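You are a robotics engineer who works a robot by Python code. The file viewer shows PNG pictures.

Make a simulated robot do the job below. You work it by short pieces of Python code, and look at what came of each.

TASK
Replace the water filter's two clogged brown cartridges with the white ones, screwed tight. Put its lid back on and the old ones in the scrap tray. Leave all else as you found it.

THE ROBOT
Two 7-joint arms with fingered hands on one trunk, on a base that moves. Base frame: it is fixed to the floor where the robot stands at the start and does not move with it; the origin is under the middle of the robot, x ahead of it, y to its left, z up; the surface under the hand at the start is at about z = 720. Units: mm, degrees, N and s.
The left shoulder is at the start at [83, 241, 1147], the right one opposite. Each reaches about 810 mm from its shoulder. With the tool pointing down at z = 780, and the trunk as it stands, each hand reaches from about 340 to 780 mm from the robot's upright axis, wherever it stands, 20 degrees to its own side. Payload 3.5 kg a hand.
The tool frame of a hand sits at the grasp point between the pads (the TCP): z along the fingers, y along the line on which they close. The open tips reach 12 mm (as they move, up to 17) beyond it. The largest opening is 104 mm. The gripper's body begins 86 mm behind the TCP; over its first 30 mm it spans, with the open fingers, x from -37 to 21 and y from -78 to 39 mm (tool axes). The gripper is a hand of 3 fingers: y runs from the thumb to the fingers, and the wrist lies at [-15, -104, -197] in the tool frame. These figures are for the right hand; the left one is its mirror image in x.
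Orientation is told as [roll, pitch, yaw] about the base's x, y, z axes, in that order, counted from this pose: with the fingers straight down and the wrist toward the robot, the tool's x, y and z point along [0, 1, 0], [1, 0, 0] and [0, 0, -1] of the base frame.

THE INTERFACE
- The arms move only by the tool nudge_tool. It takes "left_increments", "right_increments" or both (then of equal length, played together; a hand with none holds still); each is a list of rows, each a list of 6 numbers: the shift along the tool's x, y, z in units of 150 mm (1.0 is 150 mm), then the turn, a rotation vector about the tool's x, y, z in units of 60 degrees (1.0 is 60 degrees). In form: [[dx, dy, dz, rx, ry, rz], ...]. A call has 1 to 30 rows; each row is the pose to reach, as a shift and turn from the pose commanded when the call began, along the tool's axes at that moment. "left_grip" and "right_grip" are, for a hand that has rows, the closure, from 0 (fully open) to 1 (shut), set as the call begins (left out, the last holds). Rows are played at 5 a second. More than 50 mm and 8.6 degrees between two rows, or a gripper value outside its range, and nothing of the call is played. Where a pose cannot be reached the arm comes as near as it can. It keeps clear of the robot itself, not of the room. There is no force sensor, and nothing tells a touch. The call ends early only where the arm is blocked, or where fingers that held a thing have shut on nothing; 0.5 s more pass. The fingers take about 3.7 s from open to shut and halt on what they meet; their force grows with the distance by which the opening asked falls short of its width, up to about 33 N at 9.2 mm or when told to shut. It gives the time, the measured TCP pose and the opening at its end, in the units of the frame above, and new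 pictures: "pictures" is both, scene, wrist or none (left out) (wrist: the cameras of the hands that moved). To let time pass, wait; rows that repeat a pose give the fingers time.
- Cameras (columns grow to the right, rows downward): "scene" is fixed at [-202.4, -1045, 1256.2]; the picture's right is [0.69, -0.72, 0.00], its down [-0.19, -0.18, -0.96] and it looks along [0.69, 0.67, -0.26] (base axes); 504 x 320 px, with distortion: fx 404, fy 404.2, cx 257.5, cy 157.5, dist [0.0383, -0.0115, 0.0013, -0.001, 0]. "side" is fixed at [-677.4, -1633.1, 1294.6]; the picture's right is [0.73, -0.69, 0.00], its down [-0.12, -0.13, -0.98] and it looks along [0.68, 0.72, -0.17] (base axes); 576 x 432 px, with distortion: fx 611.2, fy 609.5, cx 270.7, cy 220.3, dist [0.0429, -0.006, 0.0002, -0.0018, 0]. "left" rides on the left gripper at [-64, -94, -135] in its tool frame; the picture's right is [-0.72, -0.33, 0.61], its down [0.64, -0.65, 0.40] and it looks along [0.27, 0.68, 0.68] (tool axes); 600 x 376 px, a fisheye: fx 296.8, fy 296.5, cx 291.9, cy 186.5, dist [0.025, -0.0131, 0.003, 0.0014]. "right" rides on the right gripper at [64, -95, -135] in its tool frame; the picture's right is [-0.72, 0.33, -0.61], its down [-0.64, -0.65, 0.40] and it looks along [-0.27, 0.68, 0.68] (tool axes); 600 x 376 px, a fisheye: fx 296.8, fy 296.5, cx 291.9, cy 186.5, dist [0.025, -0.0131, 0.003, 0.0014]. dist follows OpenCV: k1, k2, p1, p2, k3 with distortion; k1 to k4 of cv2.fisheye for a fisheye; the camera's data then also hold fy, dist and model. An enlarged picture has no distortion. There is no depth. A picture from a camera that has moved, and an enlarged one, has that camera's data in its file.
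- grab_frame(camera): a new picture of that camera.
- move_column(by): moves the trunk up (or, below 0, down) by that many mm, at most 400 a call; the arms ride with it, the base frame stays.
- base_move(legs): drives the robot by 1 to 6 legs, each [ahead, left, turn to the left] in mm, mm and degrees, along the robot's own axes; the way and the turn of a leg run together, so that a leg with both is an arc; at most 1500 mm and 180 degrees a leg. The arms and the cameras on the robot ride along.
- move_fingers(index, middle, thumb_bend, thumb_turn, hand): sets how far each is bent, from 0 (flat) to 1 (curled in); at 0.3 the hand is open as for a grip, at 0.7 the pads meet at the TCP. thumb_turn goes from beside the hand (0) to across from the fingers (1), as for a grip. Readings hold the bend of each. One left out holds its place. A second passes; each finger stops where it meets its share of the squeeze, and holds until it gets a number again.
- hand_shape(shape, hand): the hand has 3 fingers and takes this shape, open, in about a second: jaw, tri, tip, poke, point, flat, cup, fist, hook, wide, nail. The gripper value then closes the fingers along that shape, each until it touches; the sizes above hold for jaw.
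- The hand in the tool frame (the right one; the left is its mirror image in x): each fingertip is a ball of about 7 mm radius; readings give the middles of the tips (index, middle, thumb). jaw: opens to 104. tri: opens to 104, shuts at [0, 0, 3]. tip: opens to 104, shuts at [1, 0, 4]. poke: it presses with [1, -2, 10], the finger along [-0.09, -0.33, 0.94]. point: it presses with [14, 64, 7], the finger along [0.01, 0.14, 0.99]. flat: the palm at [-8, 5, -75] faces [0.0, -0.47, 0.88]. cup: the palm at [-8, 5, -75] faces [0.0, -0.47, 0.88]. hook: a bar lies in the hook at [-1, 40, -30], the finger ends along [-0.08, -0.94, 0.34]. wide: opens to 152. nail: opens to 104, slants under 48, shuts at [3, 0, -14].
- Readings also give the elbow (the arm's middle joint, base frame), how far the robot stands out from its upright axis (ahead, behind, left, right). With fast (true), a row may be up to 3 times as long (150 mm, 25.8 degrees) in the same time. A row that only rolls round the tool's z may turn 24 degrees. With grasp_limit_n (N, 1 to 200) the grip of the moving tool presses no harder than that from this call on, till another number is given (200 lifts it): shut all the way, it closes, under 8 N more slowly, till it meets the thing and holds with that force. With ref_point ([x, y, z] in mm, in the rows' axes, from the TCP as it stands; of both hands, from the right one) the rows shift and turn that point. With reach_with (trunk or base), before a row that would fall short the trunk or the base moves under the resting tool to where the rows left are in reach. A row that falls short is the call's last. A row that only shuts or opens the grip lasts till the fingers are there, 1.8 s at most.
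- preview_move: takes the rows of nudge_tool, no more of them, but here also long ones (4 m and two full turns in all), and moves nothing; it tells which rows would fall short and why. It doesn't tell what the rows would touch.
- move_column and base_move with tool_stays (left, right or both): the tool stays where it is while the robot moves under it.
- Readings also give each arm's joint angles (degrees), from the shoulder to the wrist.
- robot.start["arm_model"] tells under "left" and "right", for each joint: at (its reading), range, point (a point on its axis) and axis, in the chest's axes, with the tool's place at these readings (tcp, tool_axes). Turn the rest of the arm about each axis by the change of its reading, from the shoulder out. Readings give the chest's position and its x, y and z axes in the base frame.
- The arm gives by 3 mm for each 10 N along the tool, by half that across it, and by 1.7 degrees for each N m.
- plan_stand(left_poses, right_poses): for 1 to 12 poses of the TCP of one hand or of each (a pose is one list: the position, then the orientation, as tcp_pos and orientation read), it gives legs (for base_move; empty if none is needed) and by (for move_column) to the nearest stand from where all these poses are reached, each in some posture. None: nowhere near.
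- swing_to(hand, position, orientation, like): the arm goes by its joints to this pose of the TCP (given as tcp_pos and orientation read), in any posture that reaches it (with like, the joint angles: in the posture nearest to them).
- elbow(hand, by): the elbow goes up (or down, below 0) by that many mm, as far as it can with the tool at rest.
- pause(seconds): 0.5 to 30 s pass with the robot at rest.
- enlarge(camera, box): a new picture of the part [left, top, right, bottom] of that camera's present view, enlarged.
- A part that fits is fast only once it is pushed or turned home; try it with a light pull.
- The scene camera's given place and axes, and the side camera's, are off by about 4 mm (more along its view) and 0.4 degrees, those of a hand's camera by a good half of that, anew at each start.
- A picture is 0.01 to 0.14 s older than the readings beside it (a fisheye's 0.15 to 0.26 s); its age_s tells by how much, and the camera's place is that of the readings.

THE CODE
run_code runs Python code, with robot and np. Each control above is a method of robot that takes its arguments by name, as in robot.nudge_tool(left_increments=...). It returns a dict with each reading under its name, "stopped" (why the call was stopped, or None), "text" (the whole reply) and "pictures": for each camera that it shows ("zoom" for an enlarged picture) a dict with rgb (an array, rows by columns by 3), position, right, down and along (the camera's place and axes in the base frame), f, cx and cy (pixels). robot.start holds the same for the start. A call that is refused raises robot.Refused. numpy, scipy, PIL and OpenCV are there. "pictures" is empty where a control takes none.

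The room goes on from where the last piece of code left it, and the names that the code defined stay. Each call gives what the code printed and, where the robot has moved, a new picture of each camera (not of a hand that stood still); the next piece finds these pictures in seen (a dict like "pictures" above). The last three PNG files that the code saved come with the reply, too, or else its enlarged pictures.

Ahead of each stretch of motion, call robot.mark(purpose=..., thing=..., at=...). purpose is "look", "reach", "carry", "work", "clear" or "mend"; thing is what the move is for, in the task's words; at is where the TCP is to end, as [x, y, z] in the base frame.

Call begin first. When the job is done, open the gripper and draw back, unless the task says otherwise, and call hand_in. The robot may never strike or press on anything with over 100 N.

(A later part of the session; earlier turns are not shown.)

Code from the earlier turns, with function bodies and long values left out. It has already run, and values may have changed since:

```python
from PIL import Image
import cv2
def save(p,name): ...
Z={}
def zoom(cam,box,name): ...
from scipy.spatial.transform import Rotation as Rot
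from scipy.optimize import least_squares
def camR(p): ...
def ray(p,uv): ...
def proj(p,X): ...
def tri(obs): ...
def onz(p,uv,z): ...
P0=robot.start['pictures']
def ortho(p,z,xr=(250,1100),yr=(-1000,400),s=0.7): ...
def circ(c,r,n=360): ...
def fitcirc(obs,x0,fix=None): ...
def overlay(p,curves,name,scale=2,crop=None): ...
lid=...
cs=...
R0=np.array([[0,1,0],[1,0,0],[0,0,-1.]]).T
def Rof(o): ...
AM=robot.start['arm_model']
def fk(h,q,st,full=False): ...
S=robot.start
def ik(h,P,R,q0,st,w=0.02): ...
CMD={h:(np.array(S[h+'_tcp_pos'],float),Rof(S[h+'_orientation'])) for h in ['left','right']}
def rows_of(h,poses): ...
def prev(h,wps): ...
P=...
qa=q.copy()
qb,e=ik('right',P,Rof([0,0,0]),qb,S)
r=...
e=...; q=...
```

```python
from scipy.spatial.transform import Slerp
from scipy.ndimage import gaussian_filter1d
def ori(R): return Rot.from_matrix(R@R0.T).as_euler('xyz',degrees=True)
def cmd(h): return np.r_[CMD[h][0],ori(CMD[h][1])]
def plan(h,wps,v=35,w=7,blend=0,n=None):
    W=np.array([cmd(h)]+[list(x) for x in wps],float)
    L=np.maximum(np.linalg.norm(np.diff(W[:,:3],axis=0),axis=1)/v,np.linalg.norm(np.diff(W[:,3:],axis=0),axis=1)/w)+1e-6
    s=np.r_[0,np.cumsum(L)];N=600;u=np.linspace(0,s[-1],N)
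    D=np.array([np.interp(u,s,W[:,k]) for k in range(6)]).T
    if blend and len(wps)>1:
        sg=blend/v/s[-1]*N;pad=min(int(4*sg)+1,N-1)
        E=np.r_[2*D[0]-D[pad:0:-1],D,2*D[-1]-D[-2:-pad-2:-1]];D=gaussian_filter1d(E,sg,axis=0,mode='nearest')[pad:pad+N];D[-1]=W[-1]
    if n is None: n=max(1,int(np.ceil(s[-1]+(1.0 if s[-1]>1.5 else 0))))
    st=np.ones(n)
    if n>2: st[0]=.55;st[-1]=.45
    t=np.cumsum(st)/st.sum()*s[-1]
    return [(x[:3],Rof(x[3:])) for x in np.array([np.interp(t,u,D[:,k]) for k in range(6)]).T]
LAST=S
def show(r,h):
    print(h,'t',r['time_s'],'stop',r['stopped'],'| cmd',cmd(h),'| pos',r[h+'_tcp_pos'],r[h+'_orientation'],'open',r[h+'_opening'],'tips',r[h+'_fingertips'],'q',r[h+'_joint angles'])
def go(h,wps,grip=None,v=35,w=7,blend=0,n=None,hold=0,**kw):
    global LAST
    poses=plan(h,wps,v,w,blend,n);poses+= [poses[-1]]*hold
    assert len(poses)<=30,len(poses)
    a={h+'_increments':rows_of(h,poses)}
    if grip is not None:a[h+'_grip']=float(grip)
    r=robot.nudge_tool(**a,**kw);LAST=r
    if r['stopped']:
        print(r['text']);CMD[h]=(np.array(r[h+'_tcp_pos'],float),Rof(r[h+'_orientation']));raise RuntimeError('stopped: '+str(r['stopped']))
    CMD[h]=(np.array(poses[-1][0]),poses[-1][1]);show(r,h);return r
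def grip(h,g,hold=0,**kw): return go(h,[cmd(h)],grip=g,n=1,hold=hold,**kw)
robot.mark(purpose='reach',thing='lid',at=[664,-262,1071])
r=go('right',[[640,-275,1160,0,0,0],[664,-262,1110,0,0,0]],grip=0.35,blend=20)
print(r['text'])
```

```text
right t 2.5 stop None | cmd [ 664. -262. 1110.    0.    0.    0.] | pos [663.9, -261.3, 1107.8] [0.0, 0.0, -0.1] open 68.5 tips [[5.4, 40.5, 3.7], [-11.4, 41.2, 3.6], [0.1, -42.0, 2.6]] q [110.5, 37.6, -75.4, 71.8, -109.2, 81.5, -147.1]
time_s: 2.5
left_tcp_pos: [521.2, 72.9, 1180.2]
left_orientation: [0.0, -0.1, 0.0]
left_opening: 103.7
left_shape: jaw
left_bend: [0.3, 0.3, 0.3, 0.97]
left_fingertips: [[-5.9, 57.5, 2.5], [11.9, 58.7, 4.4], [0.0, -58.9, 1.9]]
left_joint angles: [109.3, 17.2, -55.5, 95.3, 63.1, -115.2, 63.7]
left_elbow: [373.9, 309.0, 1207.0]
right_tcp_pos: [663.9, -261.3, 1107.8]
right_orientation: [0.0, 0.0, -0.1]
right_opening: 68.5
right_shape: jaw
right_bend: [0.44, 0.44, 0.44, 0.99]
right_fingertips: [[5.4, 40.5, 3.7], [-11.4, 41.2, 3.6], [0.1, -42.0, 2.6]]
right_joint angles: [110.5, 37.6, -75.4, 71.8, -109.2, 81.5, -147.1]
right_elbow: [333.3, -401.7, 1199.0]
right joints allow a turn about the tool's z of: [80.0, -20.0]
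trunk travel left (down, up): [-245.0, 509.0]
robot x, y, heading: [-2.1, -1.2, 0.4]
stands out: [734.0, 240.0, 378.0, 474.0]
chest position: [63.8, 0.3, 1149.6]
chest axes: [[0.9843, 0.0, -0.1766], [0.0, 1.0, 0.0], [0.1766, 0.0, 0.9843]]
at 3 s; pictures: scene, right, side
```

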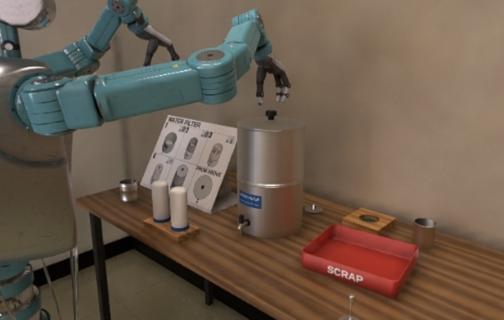

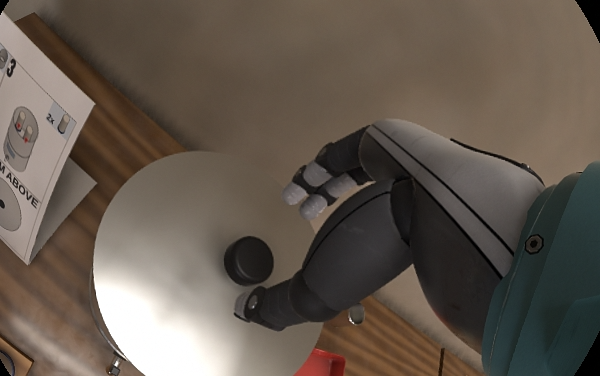

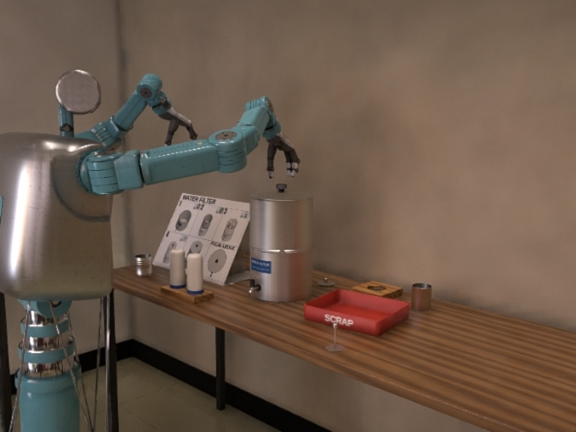

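```python
def tips(r,h):
    return np.array(r[h+'_tcp_pos'])+np.array(r[h+'_fingertips'])@Rof(r[h+'_orientation']).T
P1=dict(seen)
cs=[circ(lid[:3],lid[3],90),circ([lid[0],lid[1],1073],17,30),circ([lid[0],lid[1],1060],17,30),tips(LAST,'right')]
overlay(seen['right'],cs,'a.png',3,crop=(70,120,400,376))
p=zoom('scene',[240,50,305,135],'t');overlay(p,cs,'b.png')
p=zoom('side',[250,125,315,205],'t');overlay(p,cs,'c.png')
```

```text
t {'position': array([ -202.4, -1045. ,  1256.2]), 'right': array([ 0.7, -0.7,  0. ]), 'down': array([-0.2, -0.2, -1. ]), 'along': array([ 0.7,  0.7, -0.3]), 'f': 1519.1, 'cx': 195.5, 'cy': 403.5, 'age_s': 0.057, 'rgb': (319, 504, 3)}
t {'position': array([ -677.4, -1633.1,  1294.6]), 'right': array([ 0.7, -0.7,  0. ]), 'down': array([-0.1, -0.1, -1. ]), 'along': array([ 0.7,  0.7, -0.2]), 'f': 3316.2, 'cx': 223.7, 'cy': 518.1, 'age_s': 0.043, 'rgb': (435, 576, 3)}
at 3 s; pictures: b.png, t.png, c.png
```

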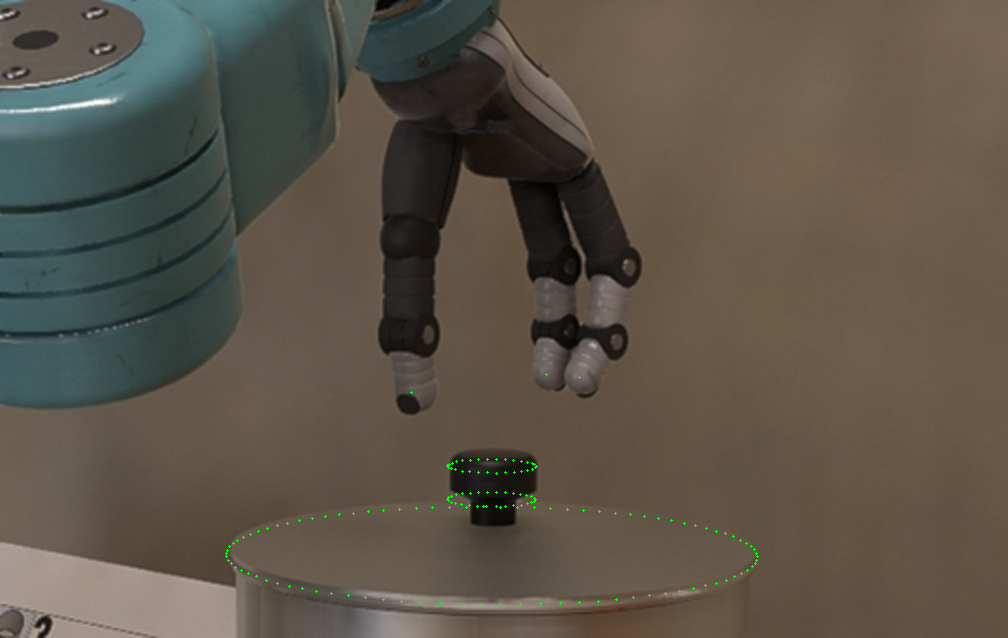

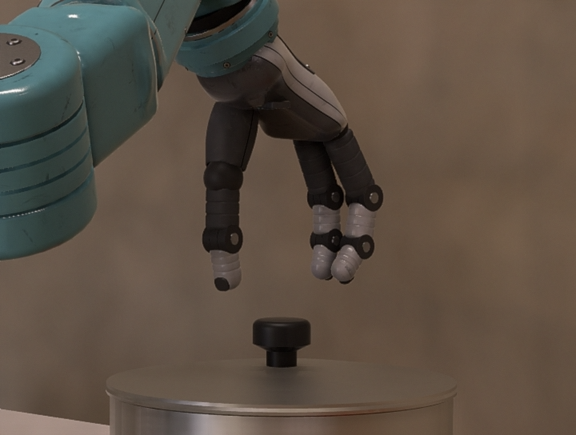

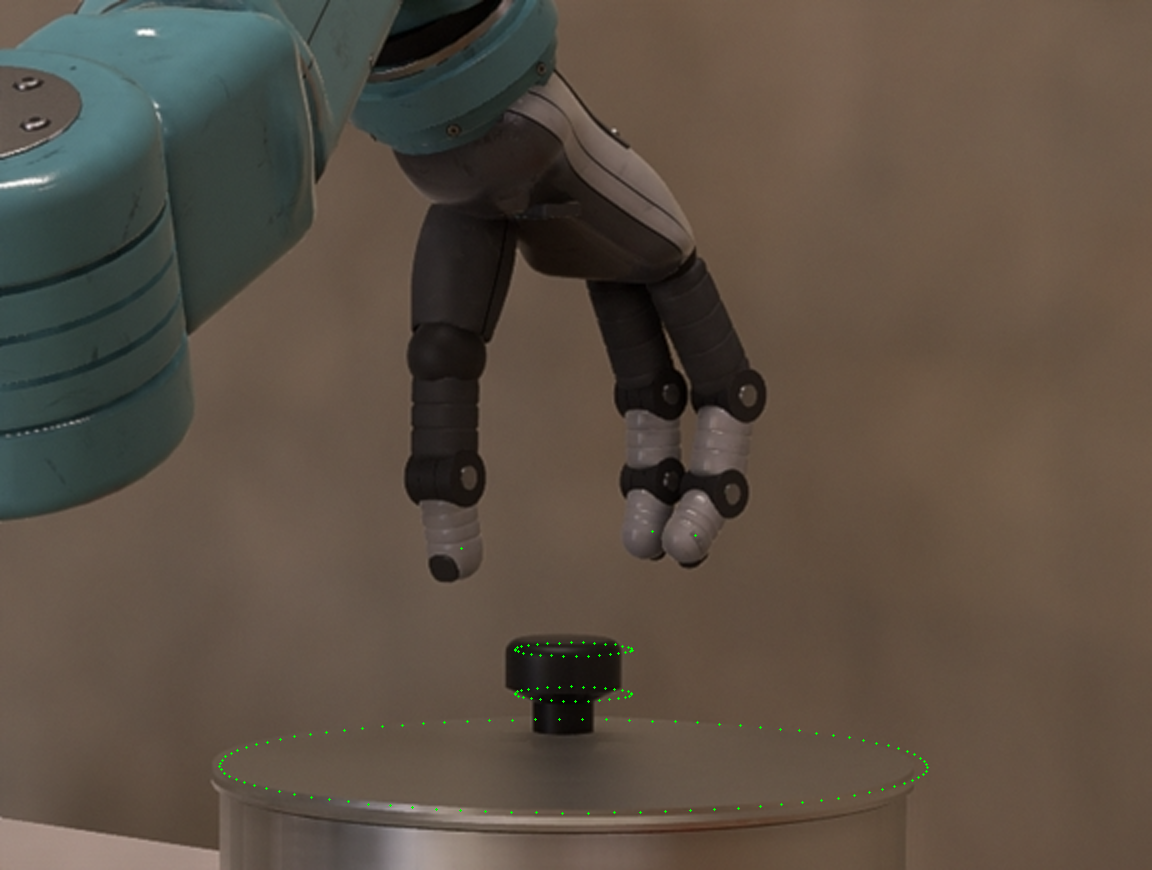

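View /workdir/runs/start0/a.png

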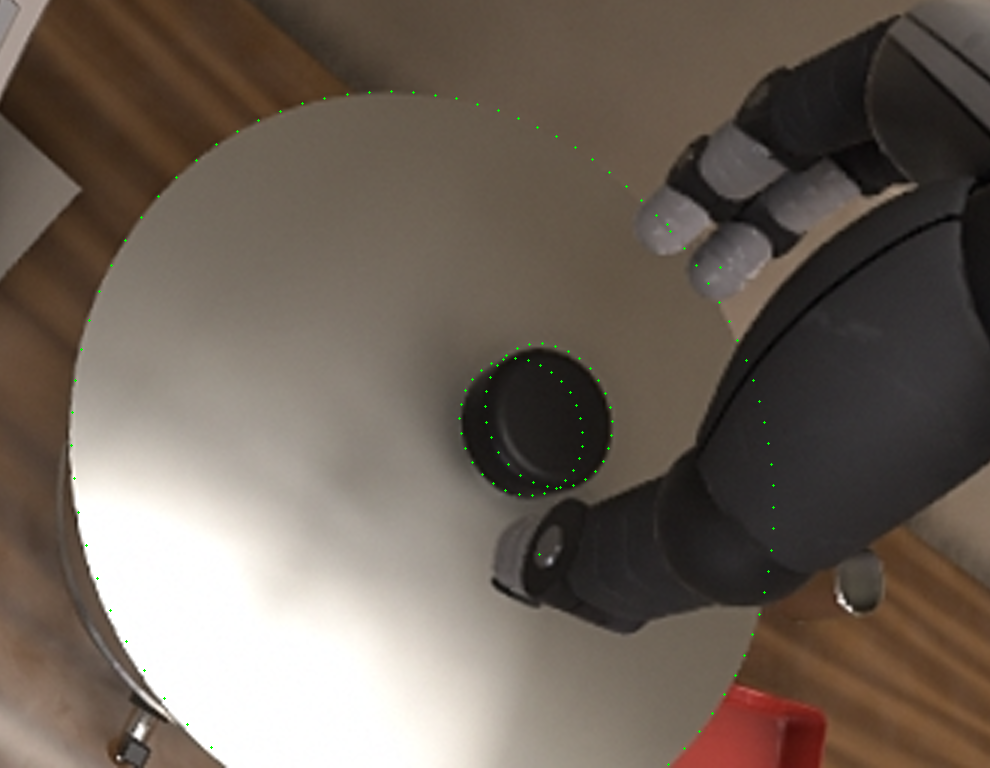

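```python
def zoom(cam,box,name=None):
    p=robot.enlarge(camera=cam,box=box)['pictures']['zoom']
    if name: Z[name]=p; save(p,name+'.png')
    return p
r=go('right',[[664.5,-262,1070.5,0,0,0]],grip=0.5,v=18)
r=grip('right',1.0,grasp_limit_n=22)
LIDGRIP=dict(r); LIDCMD=cmd('right')
PG=robot.grab_frame(camera='right')['pictures']['right']; save(PG,'a.png')
assert 25<r['right_opening']<38
robot.mark(purpose='carry',thing='lid',at=[462,-388,762])
r=go('right',[[664.5,-262,1115,0,0,0]],v=12)
zoom('side',[240,130,325,220],'b')
```

```text
right t 3.8 stop None | cmd [ 664.5 -262.  1070.5    0.     0.     0. ] | pos [664.1, -261.6, 1071.4] [0.0, 0.0, -0.1] open 51.1 tips [[5.9, 32.4, 3.6], [-10.3, 32.3, 4.3], [-0.8, -33.1, 2.6]] q [106.5, 39.7, -76.4, 75.9, -111.2, 78.0, -144.4]
right t 5.6 stop None | cmd [ 664.5 -262.  1070.5    0.     0.     0. ] | pos [664.0, -261.3, 1071.3] [0.0, 0.0, -0.1] open 25.6 tips [[6.4, 18.2, 4.1], [-11.2, 18.8, 3.5], [-0.4, -22.2, 3.1]] q [106.4, 39.7, -76.4, 75.8, -111.1, 78.0, -144.5]
right t 6.9 stop None | cmd [ 664.5 -262.  1115.     0.     0.     0. ] | pos [666.0, -260.9, 1113.7] [0.0, 0.1, -0.1] open 23.4 tips [[5.5, 17.6, 4.5], [-12.3, 17.8, 4.8], [1.1, -21.2, 2.5]] q [111.0, 37.3, -75.1, 71.1, -109.0, 81.9, -147.5]
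at 7 s; pictures: scene, right, side, a.png, b.png
```

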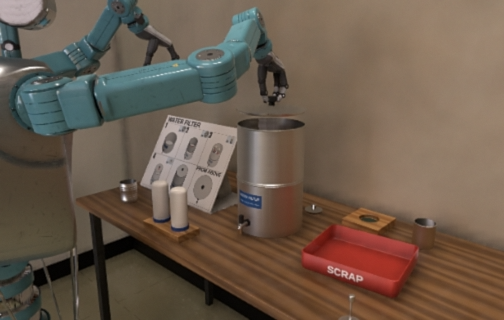

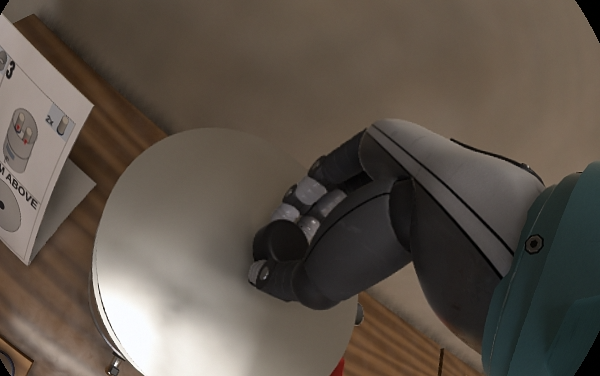

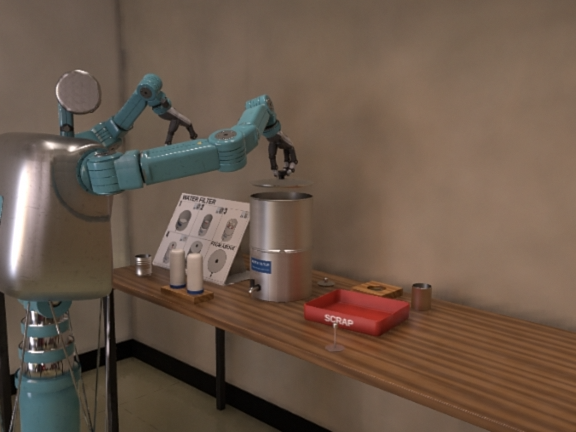

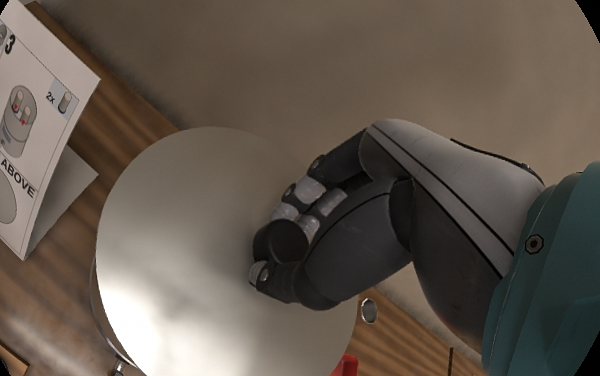

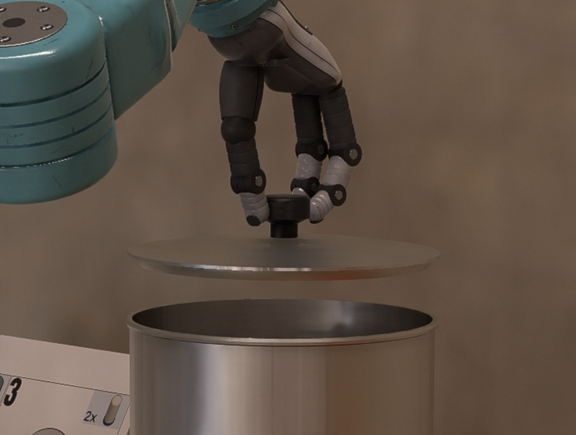

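```python
r=go('right',[[455,-392,1115,0,0,0],[462,-388,785,0,0,0]],v=30,blend=22)
PL=robot.grab_frame(camera='left')['pictures']['left']; save(PL,'a.png')
zoom('side',[190,270,310,350],'b')
zoom('scene',[180,220,320,310],'c')
```

```text
right t 11.5 stop None | cmd [ 462. -388.  785.    0.    0.    0.] | pos [461.9, -387.3, 783.7] [0.1, 0.0, -0.1] open 21.1 tips [[6.1, 18.2, 3.9], [-12.4, 19.3, 3.6], [-1.5, -22.3, 2.8]] q [77.7, 81.1, -99.7, 115.4, -145.2, 39.0, -116.8]
at 12 s; pictures: scene, right, side, a.png, b.png, c.png
```

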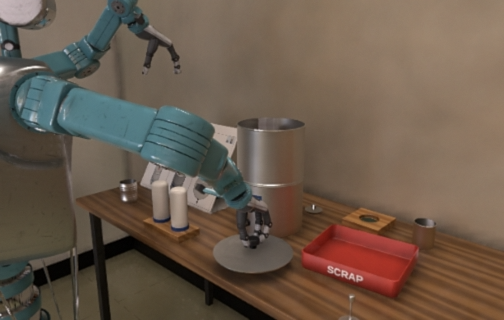

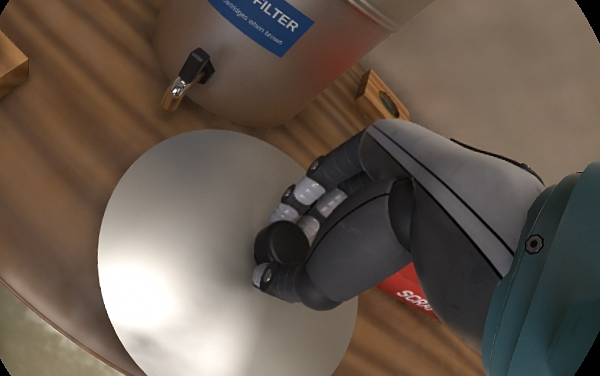

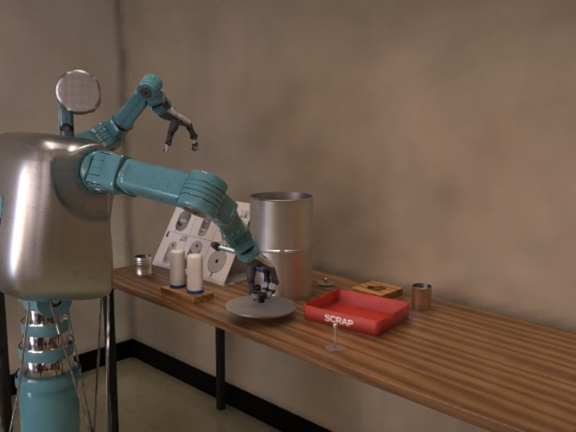

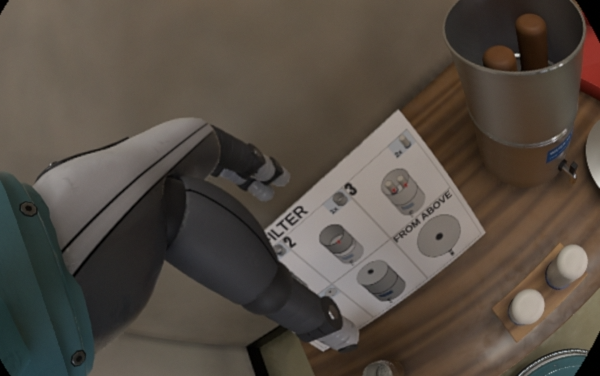

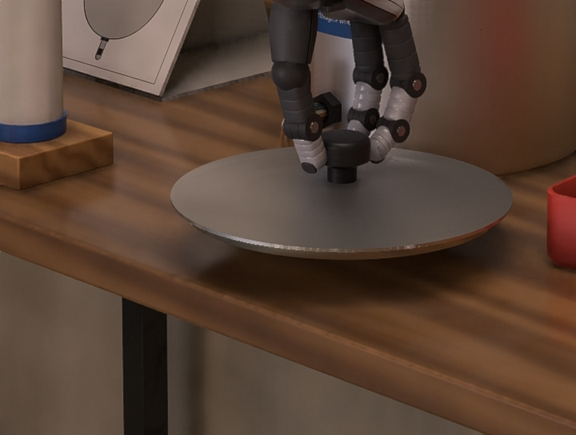

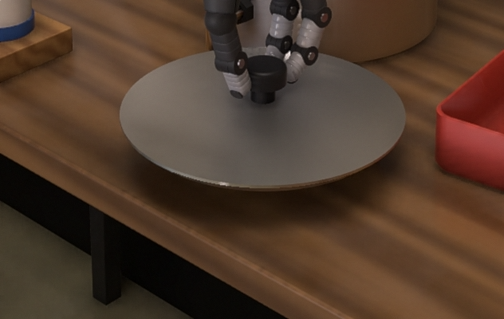

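```python
print(fitcirc([(Z['b'],[(171,194),(512,196),(340,251),(240,240),(450,236),(230,155),(440,155)]),(Z['c'],[(120,113),(406,116),(262,188),(170,168),(360,168),(180,60),(350,63)])],[462,-388,752,103],{3:103}))
r=go('right',[[462,-388,760.5,0,0,0]],v=8)
zoom('side',[190,270,310,350],'b')
LIDDOWN=dict(r)
p=zoom('left',[440,0,590,90],'l_in')
print({k:v for k,v in p.items() if k!='rgb'})
```

```text
(array([ 466. , -383. ,  749.4,  103. ]), array([-0.8,  3.4, -0.9, -0.1,  2.1, -2.2,  2.6,  3.1, -2.1, -1. ,  3.7, -1.1,  0.9,  1.5]))
right t 13.0 stop None | cmd [ 462.  -388.   760.5    0.     0.     0. ] | pos [461.8, -387.6, 758.9] [0.0, 0.0, -0.1] open 20.8 tips [[6.1, 18.2, 3.9], [-12.2, 17.5, 4.0], [-1.2, -22.0, 2.6]] q [74.4, 79.1, -100.1, 112.5, -149.9, 36.5, -112.9]
{'position': array([ 427.3,    6. , 1314.3]), 'right': array([-0.3, -0.7, -0.6]), 'down': array([-0.7,  0.6, -0.4]), 'along': array([ 0.7,  0.3, -0.7]), 'f': 337.5, 'cx': -124.0, 'cy': 723.6, 'age_s': 0.216}
at 13 s; pictures: scene, right, side, b.png, l_in.png
```

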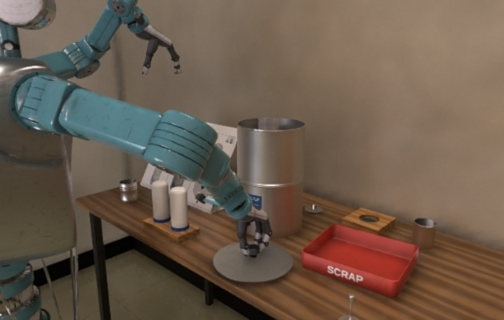

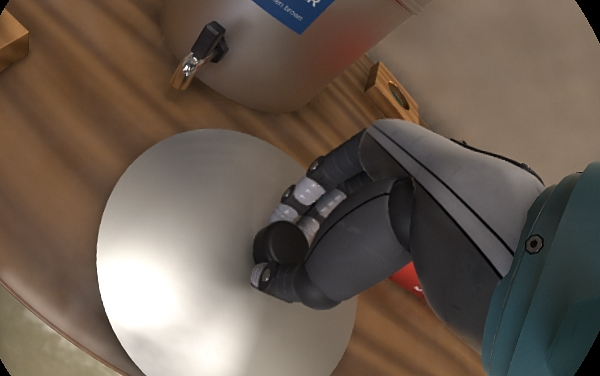

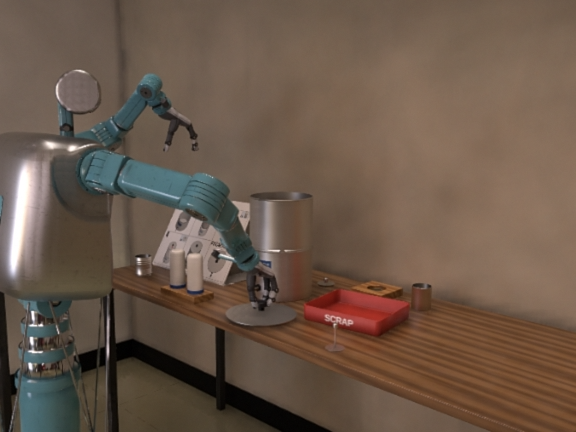

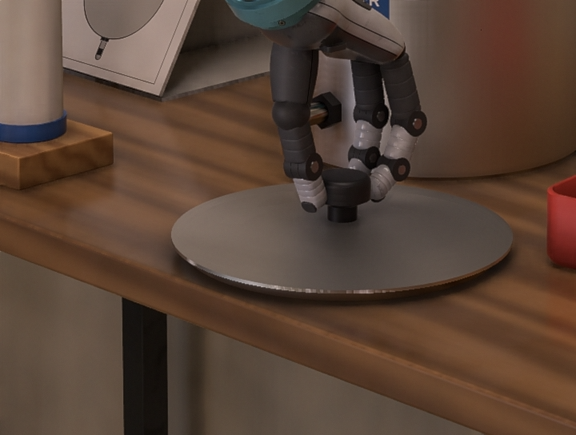

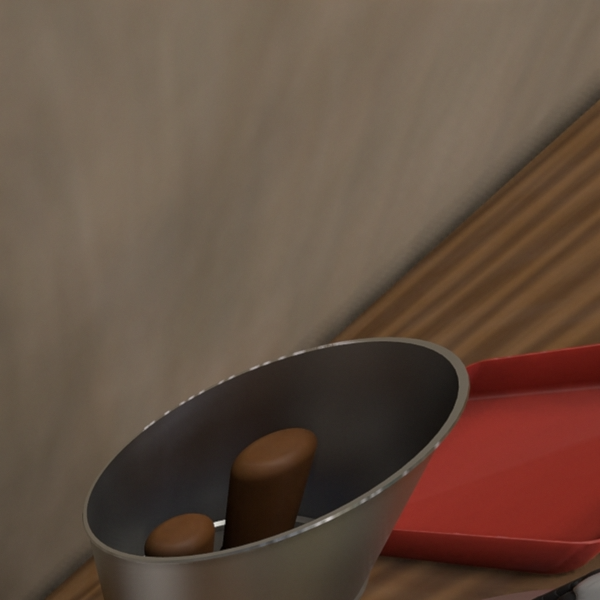

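```python
for z in (990,1000,1005,1010,1020):
    a=onz(Z['l_in'],(275,449),z);b=onz(Z['l_in'],(180,530),z);print(z,a,b,(a+b)/2)
print(fitcirc([(Z['l_in'],[(84,520),(110,458),(200,392),(300,352),(385,339),(445,350),(470,385),(440,445),(350,510),(250,550),(150,562),(100,548)])],[664,-263,1037,102],{2:1037}))
# white cartridge dimensions
for c in ([418,-39.2],[422.7,-127.2]):
    pass
cs=[]
for c in ([418,-39.2],[422.7,-127.2]):
    cs+=[circ(c+[742],26,40),circ(c+[752],26,40),circ(c+[855],24,40),circ(c+[865],14,30)]
overlay(Z['s_c'],cs,'a.png');overlay(Z['d_c'],cs,'b.png');overlay(Z['l_c'],cs,'c.png',4,crop=(190,0,440,180))
```

```text
990 [ 677.8 -327.6  990. ] [ 675.7 -237.   990. ] [ 676.8 -282.3  990. ]
1000 [ 670.1 -317.3 1000. ] [ 668.1 -229.5 1000. ] [ 669.1 -273.4 1000. ]
1005 [ 666.2 -312.1 1005. ] [ 664.2 -225.7 1005. ] [ 665.2 -268.9 1005. ]
1010 [ 662.4 -307.  1010. ] [ 660.4 -222.  1010. ] [ 661.4 -264.5 1010. ]
1020 [ 654.6 -296.7 1020. ] [ 652.7 -214.5 1020. ] [ 653.7 -255.6 1020. ]
(array([ 665.6, -267.6, 1037. ,  103.1]), array([ 1.3, -1.8, -1.2, -0.7,  0.2,  1. ,  0.1, -0.9, -0.4, -0.5,  0.4,  0.2]))
at 13 s; pictures: a.png, b.png, c.png
```

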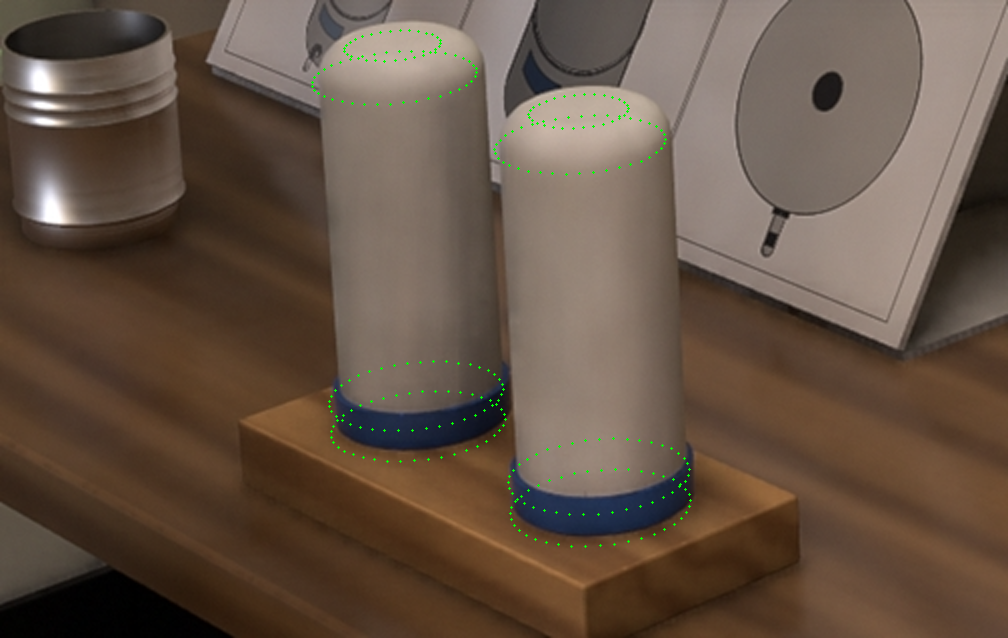

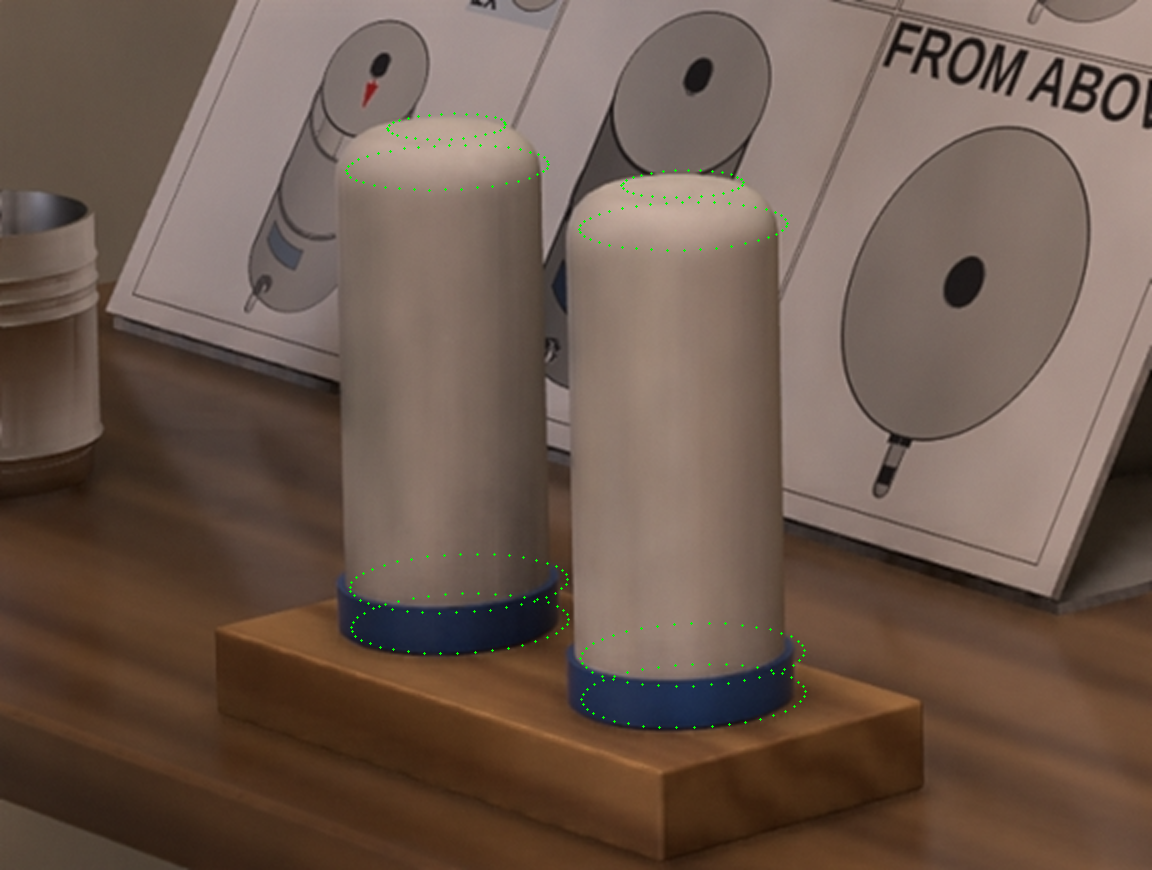

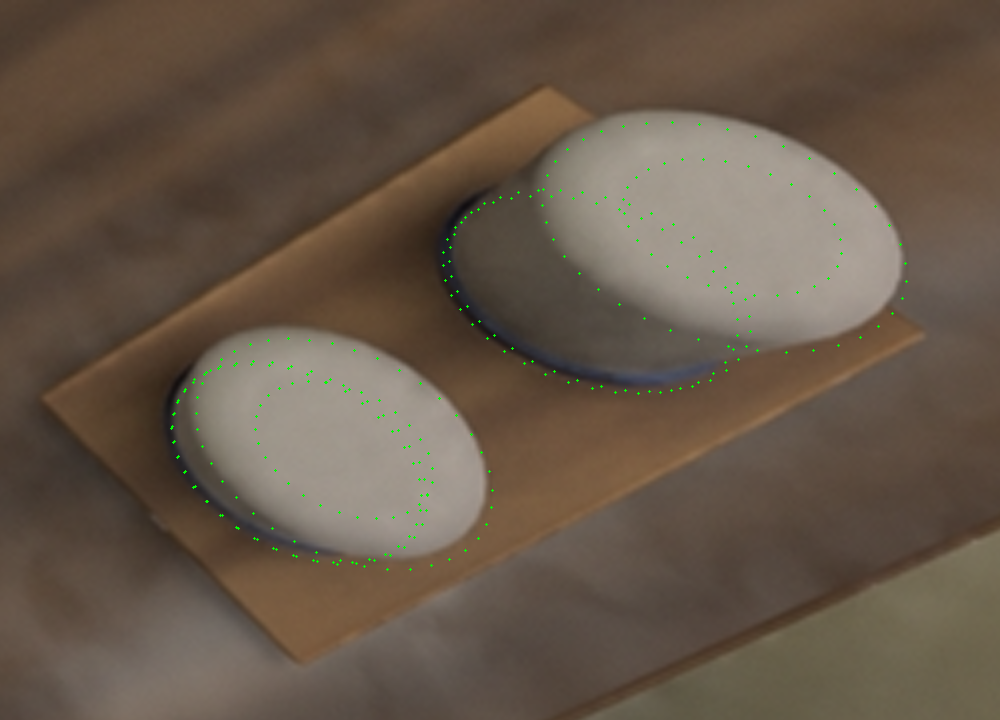

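```python
robot.mark(purpose='clear',thing='lid',at=[462,-388,820])
r=grip('right',0.38)
PLID=robot.grab_frame(camera='right')['pictures']['right']
prev('right',[[462,-388,900,0,0,0],[490,-370,1090,0,0,-20],[663,-221,1080,0,0,-60],[663,-221,1040,0,0,-70],[663,-221,990,0,0,-70],[663,-221,990,0,0,-75],[663,-221,990,0,0,-80],[663,-221,990,0,0,-85]]);
prev('right',[[462,-388,900,0,0,0],[490,-370,1090,0,0,-20],[663,-221,1080,0,0,-60],[663,-221,1040,0,0,-70],[663,-221,990,0,0,-70]]+[[663,-221,990,0,0,a] for a in (0,15,20,25,30)]);
```

```text
right t 14.6 stop None | cmd [ 462.  -388.   760.5    0.     0.     0. ] | pos [461.8, -387.7, 758.9] [0.0, 0.0, -0.1] open 63.2 tips [[5.5, 39.5, 4.4], [-12.3, 39.3, 4.7], [-0.1, -39.4, 3.3]] q [74.4, 79.0, -100.1, 112.4, -150.0, 36.5, -112.9]
every row is in reach
right fingertips at the last pose, as now bent (base frame): [[672.0, -259.0, 985.0], [654.0, -260.0, 985.0], [659.0, -181.0, 986.0]]
every row is in reach
right fingertips at the last pose, as now bent (base frame): [[693.0, -196.0, 985.0], [702.0, -211.0, 985.0], [628.0, -241.0, 986.0]]
at 15 s; pictures: scene, right, side
```

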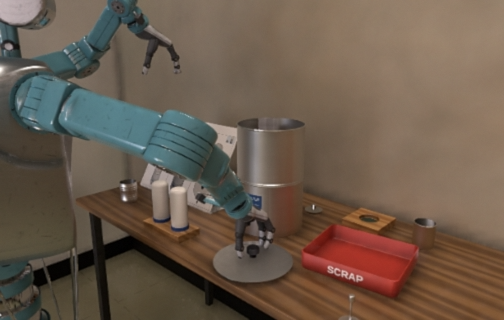

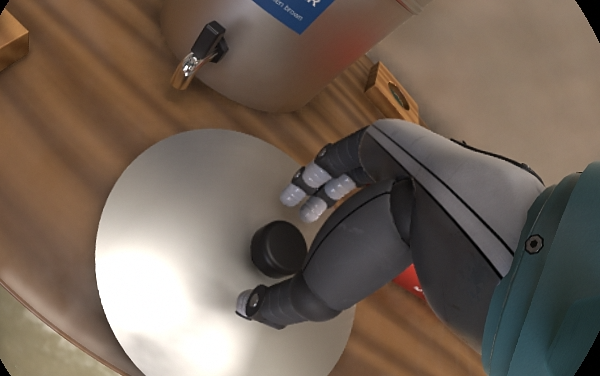

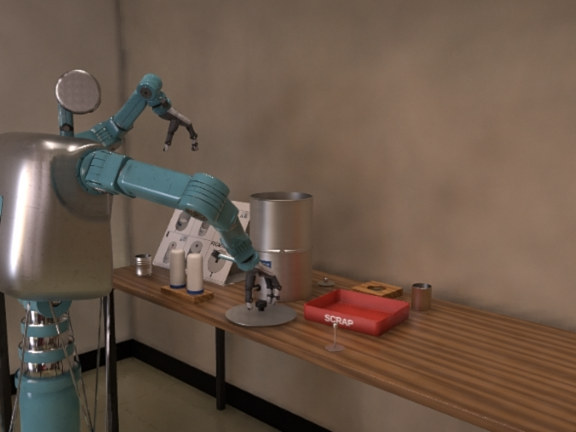

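```python
robot.mark(purpose='reach',thing='left brown cartridge',at=[663,-221,990])
r=go('right',[[462,-388,900,0,0,0],[490,-370,1095,0,0,-15],[663,-221,1085,0,0,-70],[663,-221,1040,0,0,-75]],v=38,blend=25)
PL=robot.grab_frame(camera='left')['pictures']['left']; save(PL,'a.png')
```

```text
right t 18.8 stop None | cmd [ 663. -221. 1040.    0.    0.  -75.] | pos [662.8, -218.6, 1037.9] [-0.4, 0.0, -74.8] open 63.0 tips [[5.5, 39.5, 4.4], [-12.3, 39.3, 4.7], [-0.1, -39.4, 3.3]] q [112.6, 8.7, -99.3, 44.1, -111.8, 105.1, -76.5]
at 19 s; pictures: scene, right, side, a.png
```

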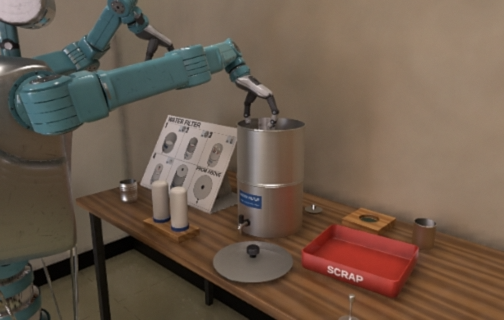

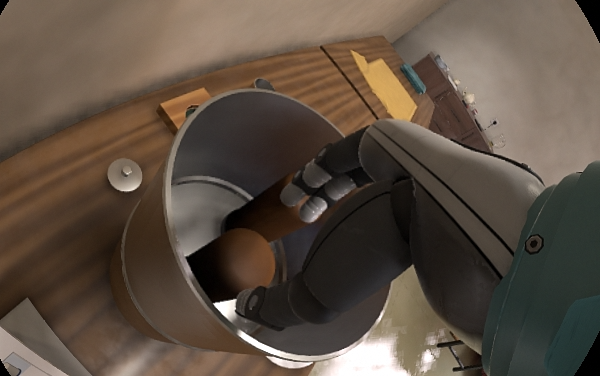

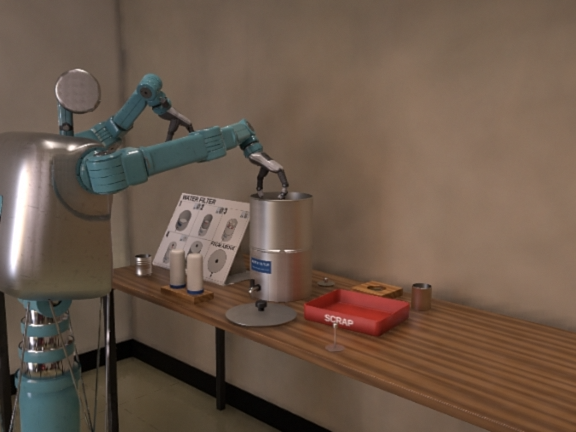

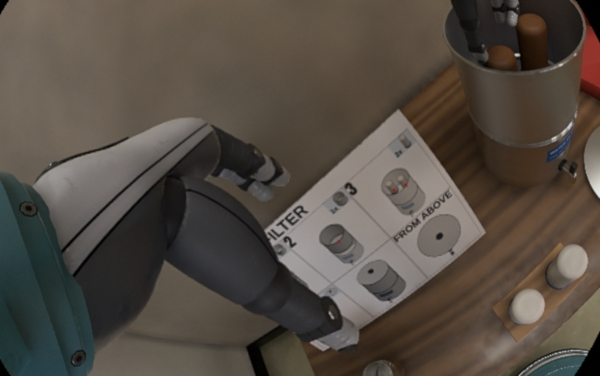

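```python
g=robot.grab_frame(camera='right');print(g['text']);P2=g['pictures']['right']
# hand-eye from start, so that the tool pose can be read from any picture
CR=Rof(S['right_orientation']).T@camR(P0['right']);CP=Rof(S['right_orientation']).T@(P0['right']['position']-np.array(S['right_tcp_pos']))
def toolpose(p):
    R=camR(p)@CR.T;return np.r_[p['position']-R@CP,ori(R)]
print(toolpose(P2),toolpose(seen['right']))
def gam(p,g=0.55):
    q=dict(p);q['rgb']=(255*(p['rgb']/255.)**g).astype(np.uint8);return q
def cart(c,top): return [circ([c[0],c[1],top-123],26,40),circ([c[0],c[1],top-112],26,40),circ([c[0],c[1],top-11],24.5,40),circ([c[0],c[1],top-3.2],21.3,40)]
p=zoom('right',[150,85,400,365],'r_in')
cs=cart([663.4,-220.5],1006)+cart([665.4,-306.5],1006)+[circ([664.4,-263.6,1037],103,120),circ([664.4,-263.6,1037],98,120)]
save(gam(p),'a.png');overlay(gam(p),cs,'b.png',2)
```

```text
taken
[ 663.1 -220.4 1038.1   -0.4    0.   -75. ] [ 663.1 -220.4 1038.1   -0.4    0.   -75. ]
at 19 s; pictures: r_in.png, a.png, b.png
```

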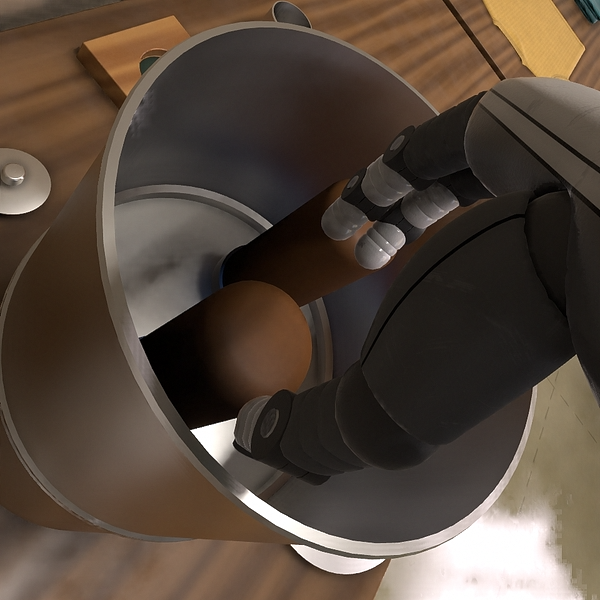

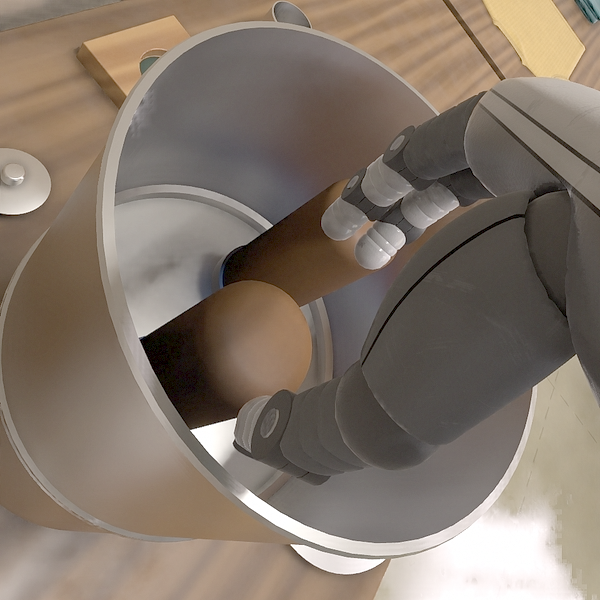

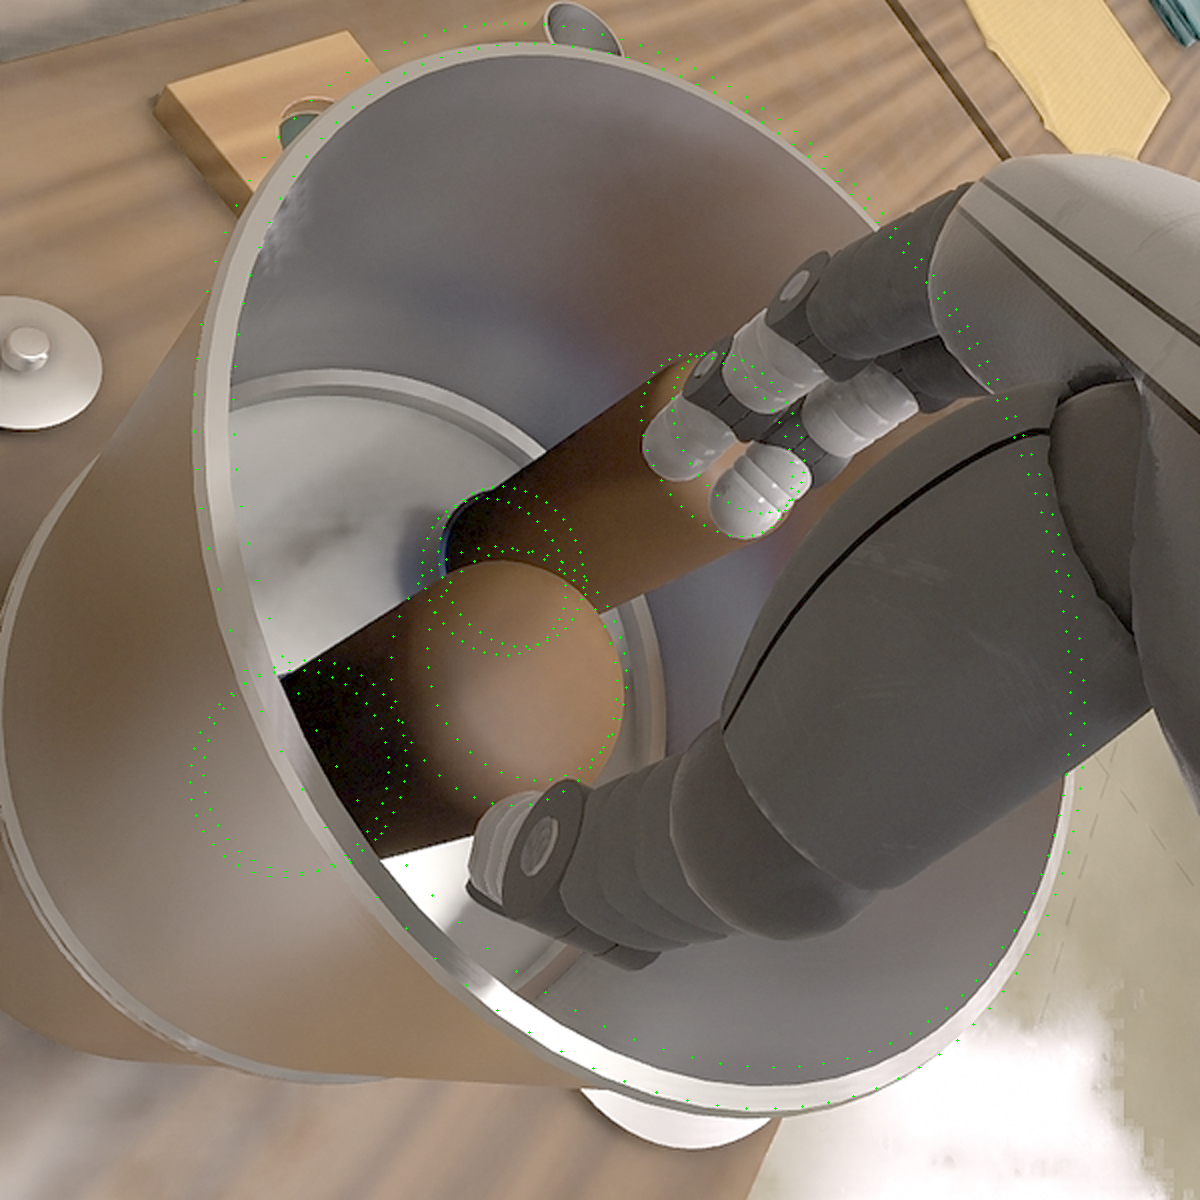

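```python
h2=lambda L:[((u+.5)/2-.5,(v+.5)/2-.5) for u,v in L]
inner=h2([(230,420),(238,300),(275,200),(350,112),(440,67),(530,55),(620,64),(720,104),(820,178),(238,530),(279,677),(330,778),(381,856),(441,924),(530,999),(640,1060),(760,1084),(880,1063),(980,985),(1040,870),(1060,790)])
for fx in ({},{2:1037},{2:1035}): print(fitcirc([(Z['r_in'],inner)],[664,-263,1037,98],fx))
from scipy.spatial import ConvexHull
def cart_pts(c,top,r=24.5,fil=12,L=112,R=None):
    prof=[(r,-L)]+[(r-fil+fil*np.cos(a),-fil+fil*np.sin(a)) for a in np.linspace(0,np.pi/2,9)]
    P=np.vstack([circ([0,0,z],rr,90) for rr,z in prof])
    if R is not None:P=P@R.T
    return P+[c[0],c[1],top]
def sil_res(p,P,pts):
    uv=proj(p,P);eq=ConvexHull(uv).equations;return (np.array(pts)@eq[:,:2].T+eq[:,2]).max(1)
silL=h2([(290,676),(350,639),(420,594),(460,568),(500,560),(550,572),(595,607),(620,660),(622,715),(600,775),(390,857),(430,847),(470,837)])
silR=h2([(500,485),(560,443),(620,399),(660,369),(610,610),(680,575),(750,542)])
l_L=[(145,545),(152,531),(170,518),(195,513),(210,520),(214,535)]
l_R=[(223,540),(227,500),(231,468),(243,449),(265,434),(292,428),(312,434),(317,447),(308,485),(298,520)]
def f(x):
    off=np.array([1.2,-4.0]) # left camera bias seen on the rim
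    return np.r_[sil_res(Z['r_in'],cart_pts(x[0:2],x[4],x[5]),silL),sil_res(Z['r_in'],cart_pts(x[2:4],x[4],x[5]),silR),
      sil_res(Z['l_in'],cart_pts(x[0:2]+x[6:8],x[4],x[5]),l_L),sil_res(Z['l_in'],cart_pts(x[2:4]+x[6:8],x[4],x[5]),l_R),(x[6:8]-off)*.5]
s=least_squares(f,[663,-220,665,-306,1006,24.5,1,-4],diff_step=1e-4);print(s.x,s.fun)
```

```text
(array([ 669.6, -236.9, 1059.1,   81.5]), array([ 1.5, -1.6, -2.3, -1.3,  0.6,  1.6, -0.1, -0.3,  1.1,  0.8,  0.3,  1. ,  0.5,  0.9,  0.9, -0.7, -1.1, -2. , -0.4,  1.6,  1.2]))
(array([ 663.6, -261.2, 1037. ,   97.4]), array([ 1.5, -1.6, -2.3, -1.3,  0.6,  1.6, -0.1, -0.3,  1.1,  0.8,  0.3,  1. ,  0.5,  0.9,  0.9, -0.7, -1.1, -2. , -0.4,  1.6,  1.2]))
(array([ 663.1, -263.4, 1035. ,   98.8]), array([ 1.5, -1.6, -2.3, -1.3,  0.6,  1.6, -0.1, -0.3,  1.1,  0.8,  0.3,  1. ,  0.5,  0.9,  0.9, -0.7, -1.1, -2. , -0.4,  1.6,  1.2]))
[ 661.3 -217.9  664.2 -307.1 1006.6   24.4    4.4   -6.7] [-1.2 -1.5 -1.1  0.5  0.4 -0.2  0.  -0.5 -1.1 -0.1 -0.8 -0.6 -0.4 -0.5 -0.6  0.2  1.   0.7 -0.1  0.1 -0.2  0.3  0.5  0.4 -0.5  0.4  0.8  1.3  1.1  1.4  1.8  0.3 -1.4
  0.6  2.3  2.2  1.6 -1.3]
at 19 s; pictures: none, as the robot has not moved
```

```python
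def toolray(p,uv):
    tp=toolpose(p);R=Rof(tp[3:]);o,d=ray(p,uv);return R.T@(o-tp[:3]),R.T@d
for nm,uv,xs in [('thumb IP cap',(540,845),(8,10)),('thumb IP outer',(523,913),(8,10)),('thumb MCP ball',(775,830),(0,4)),('index DIP cap',(706,370),(14,17)),('index PIP cap',(795,287),(17,21))]:
    o,d=toolray(Z['r_in'],h2([uv])[0]);print(nm,[o+d*(x-o[0])/d[0] for x in xs])
tp=toolpose(P1['right']);R=Rof(tp[3:])
def t2(a,b):
    X,e=tri([(P1['right'],((a[0]+.5)/3-.5+70,(a[1]+.5)/3-.5+120)),(Z['t'],((b[0]+9)/2,b[1]/2))]);return R.T@(X-tp[:3]),e
print('thumb IP',t2((555,555),(446,478)));print('thumb MCP',t2((730,535),(447,355)))
print('index DIP',t2((707,185),(652,481)));print('index PIP',t2((775,122),(651,394)))
print('mid DIP',t2((768,222),(714,492)));print('mid PIP',t2((868,168),(727,395)))
zoom('side',[235,140,320,215],'a');zoom('scene',[225,65,310,140],'b')
```

```text
thumb IP cap [array([  8. , -48. , -17.1]), array([ 10. , -49.8, -21.3])]
thumb IP outer [array([  8. , -56.6, -20.4]), array([ 10. , -58. , -24.5])]
thumb MCP ball [array([  0. , -46.2, -49.9]), array([  4. , -49.3, -55.3])]
index DIP cap [array([ 14. ,  40.3, -11.2]), array([ 17. ,  32. , -18.8])]
index PIP cap [array([ 17. ,  40.7, -37.3]), array([ 21. ,  28.9, -45.8])]
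thumb IP (array([  3.1, -45.1, -14. ]), [3.1, 3.1])
thumb MCP (array([  0.1, -45.4, -49.8]), [1.5, 1.5])
index DIP (array([ 6.2, 44.4, -8.8]), [0.5, 0.5])
index PIP (array([  8.9,  46.1, -33.6]), [1.2, 1.2])
mid DIP (array([-12.8,  51.4,  -6.6]), [0.2, 0.2])
mid PIP (array([-14.9,  54.5, -35.1]), [0.1, 0.1])
at 19 s; pictures: a.png, b.png
```

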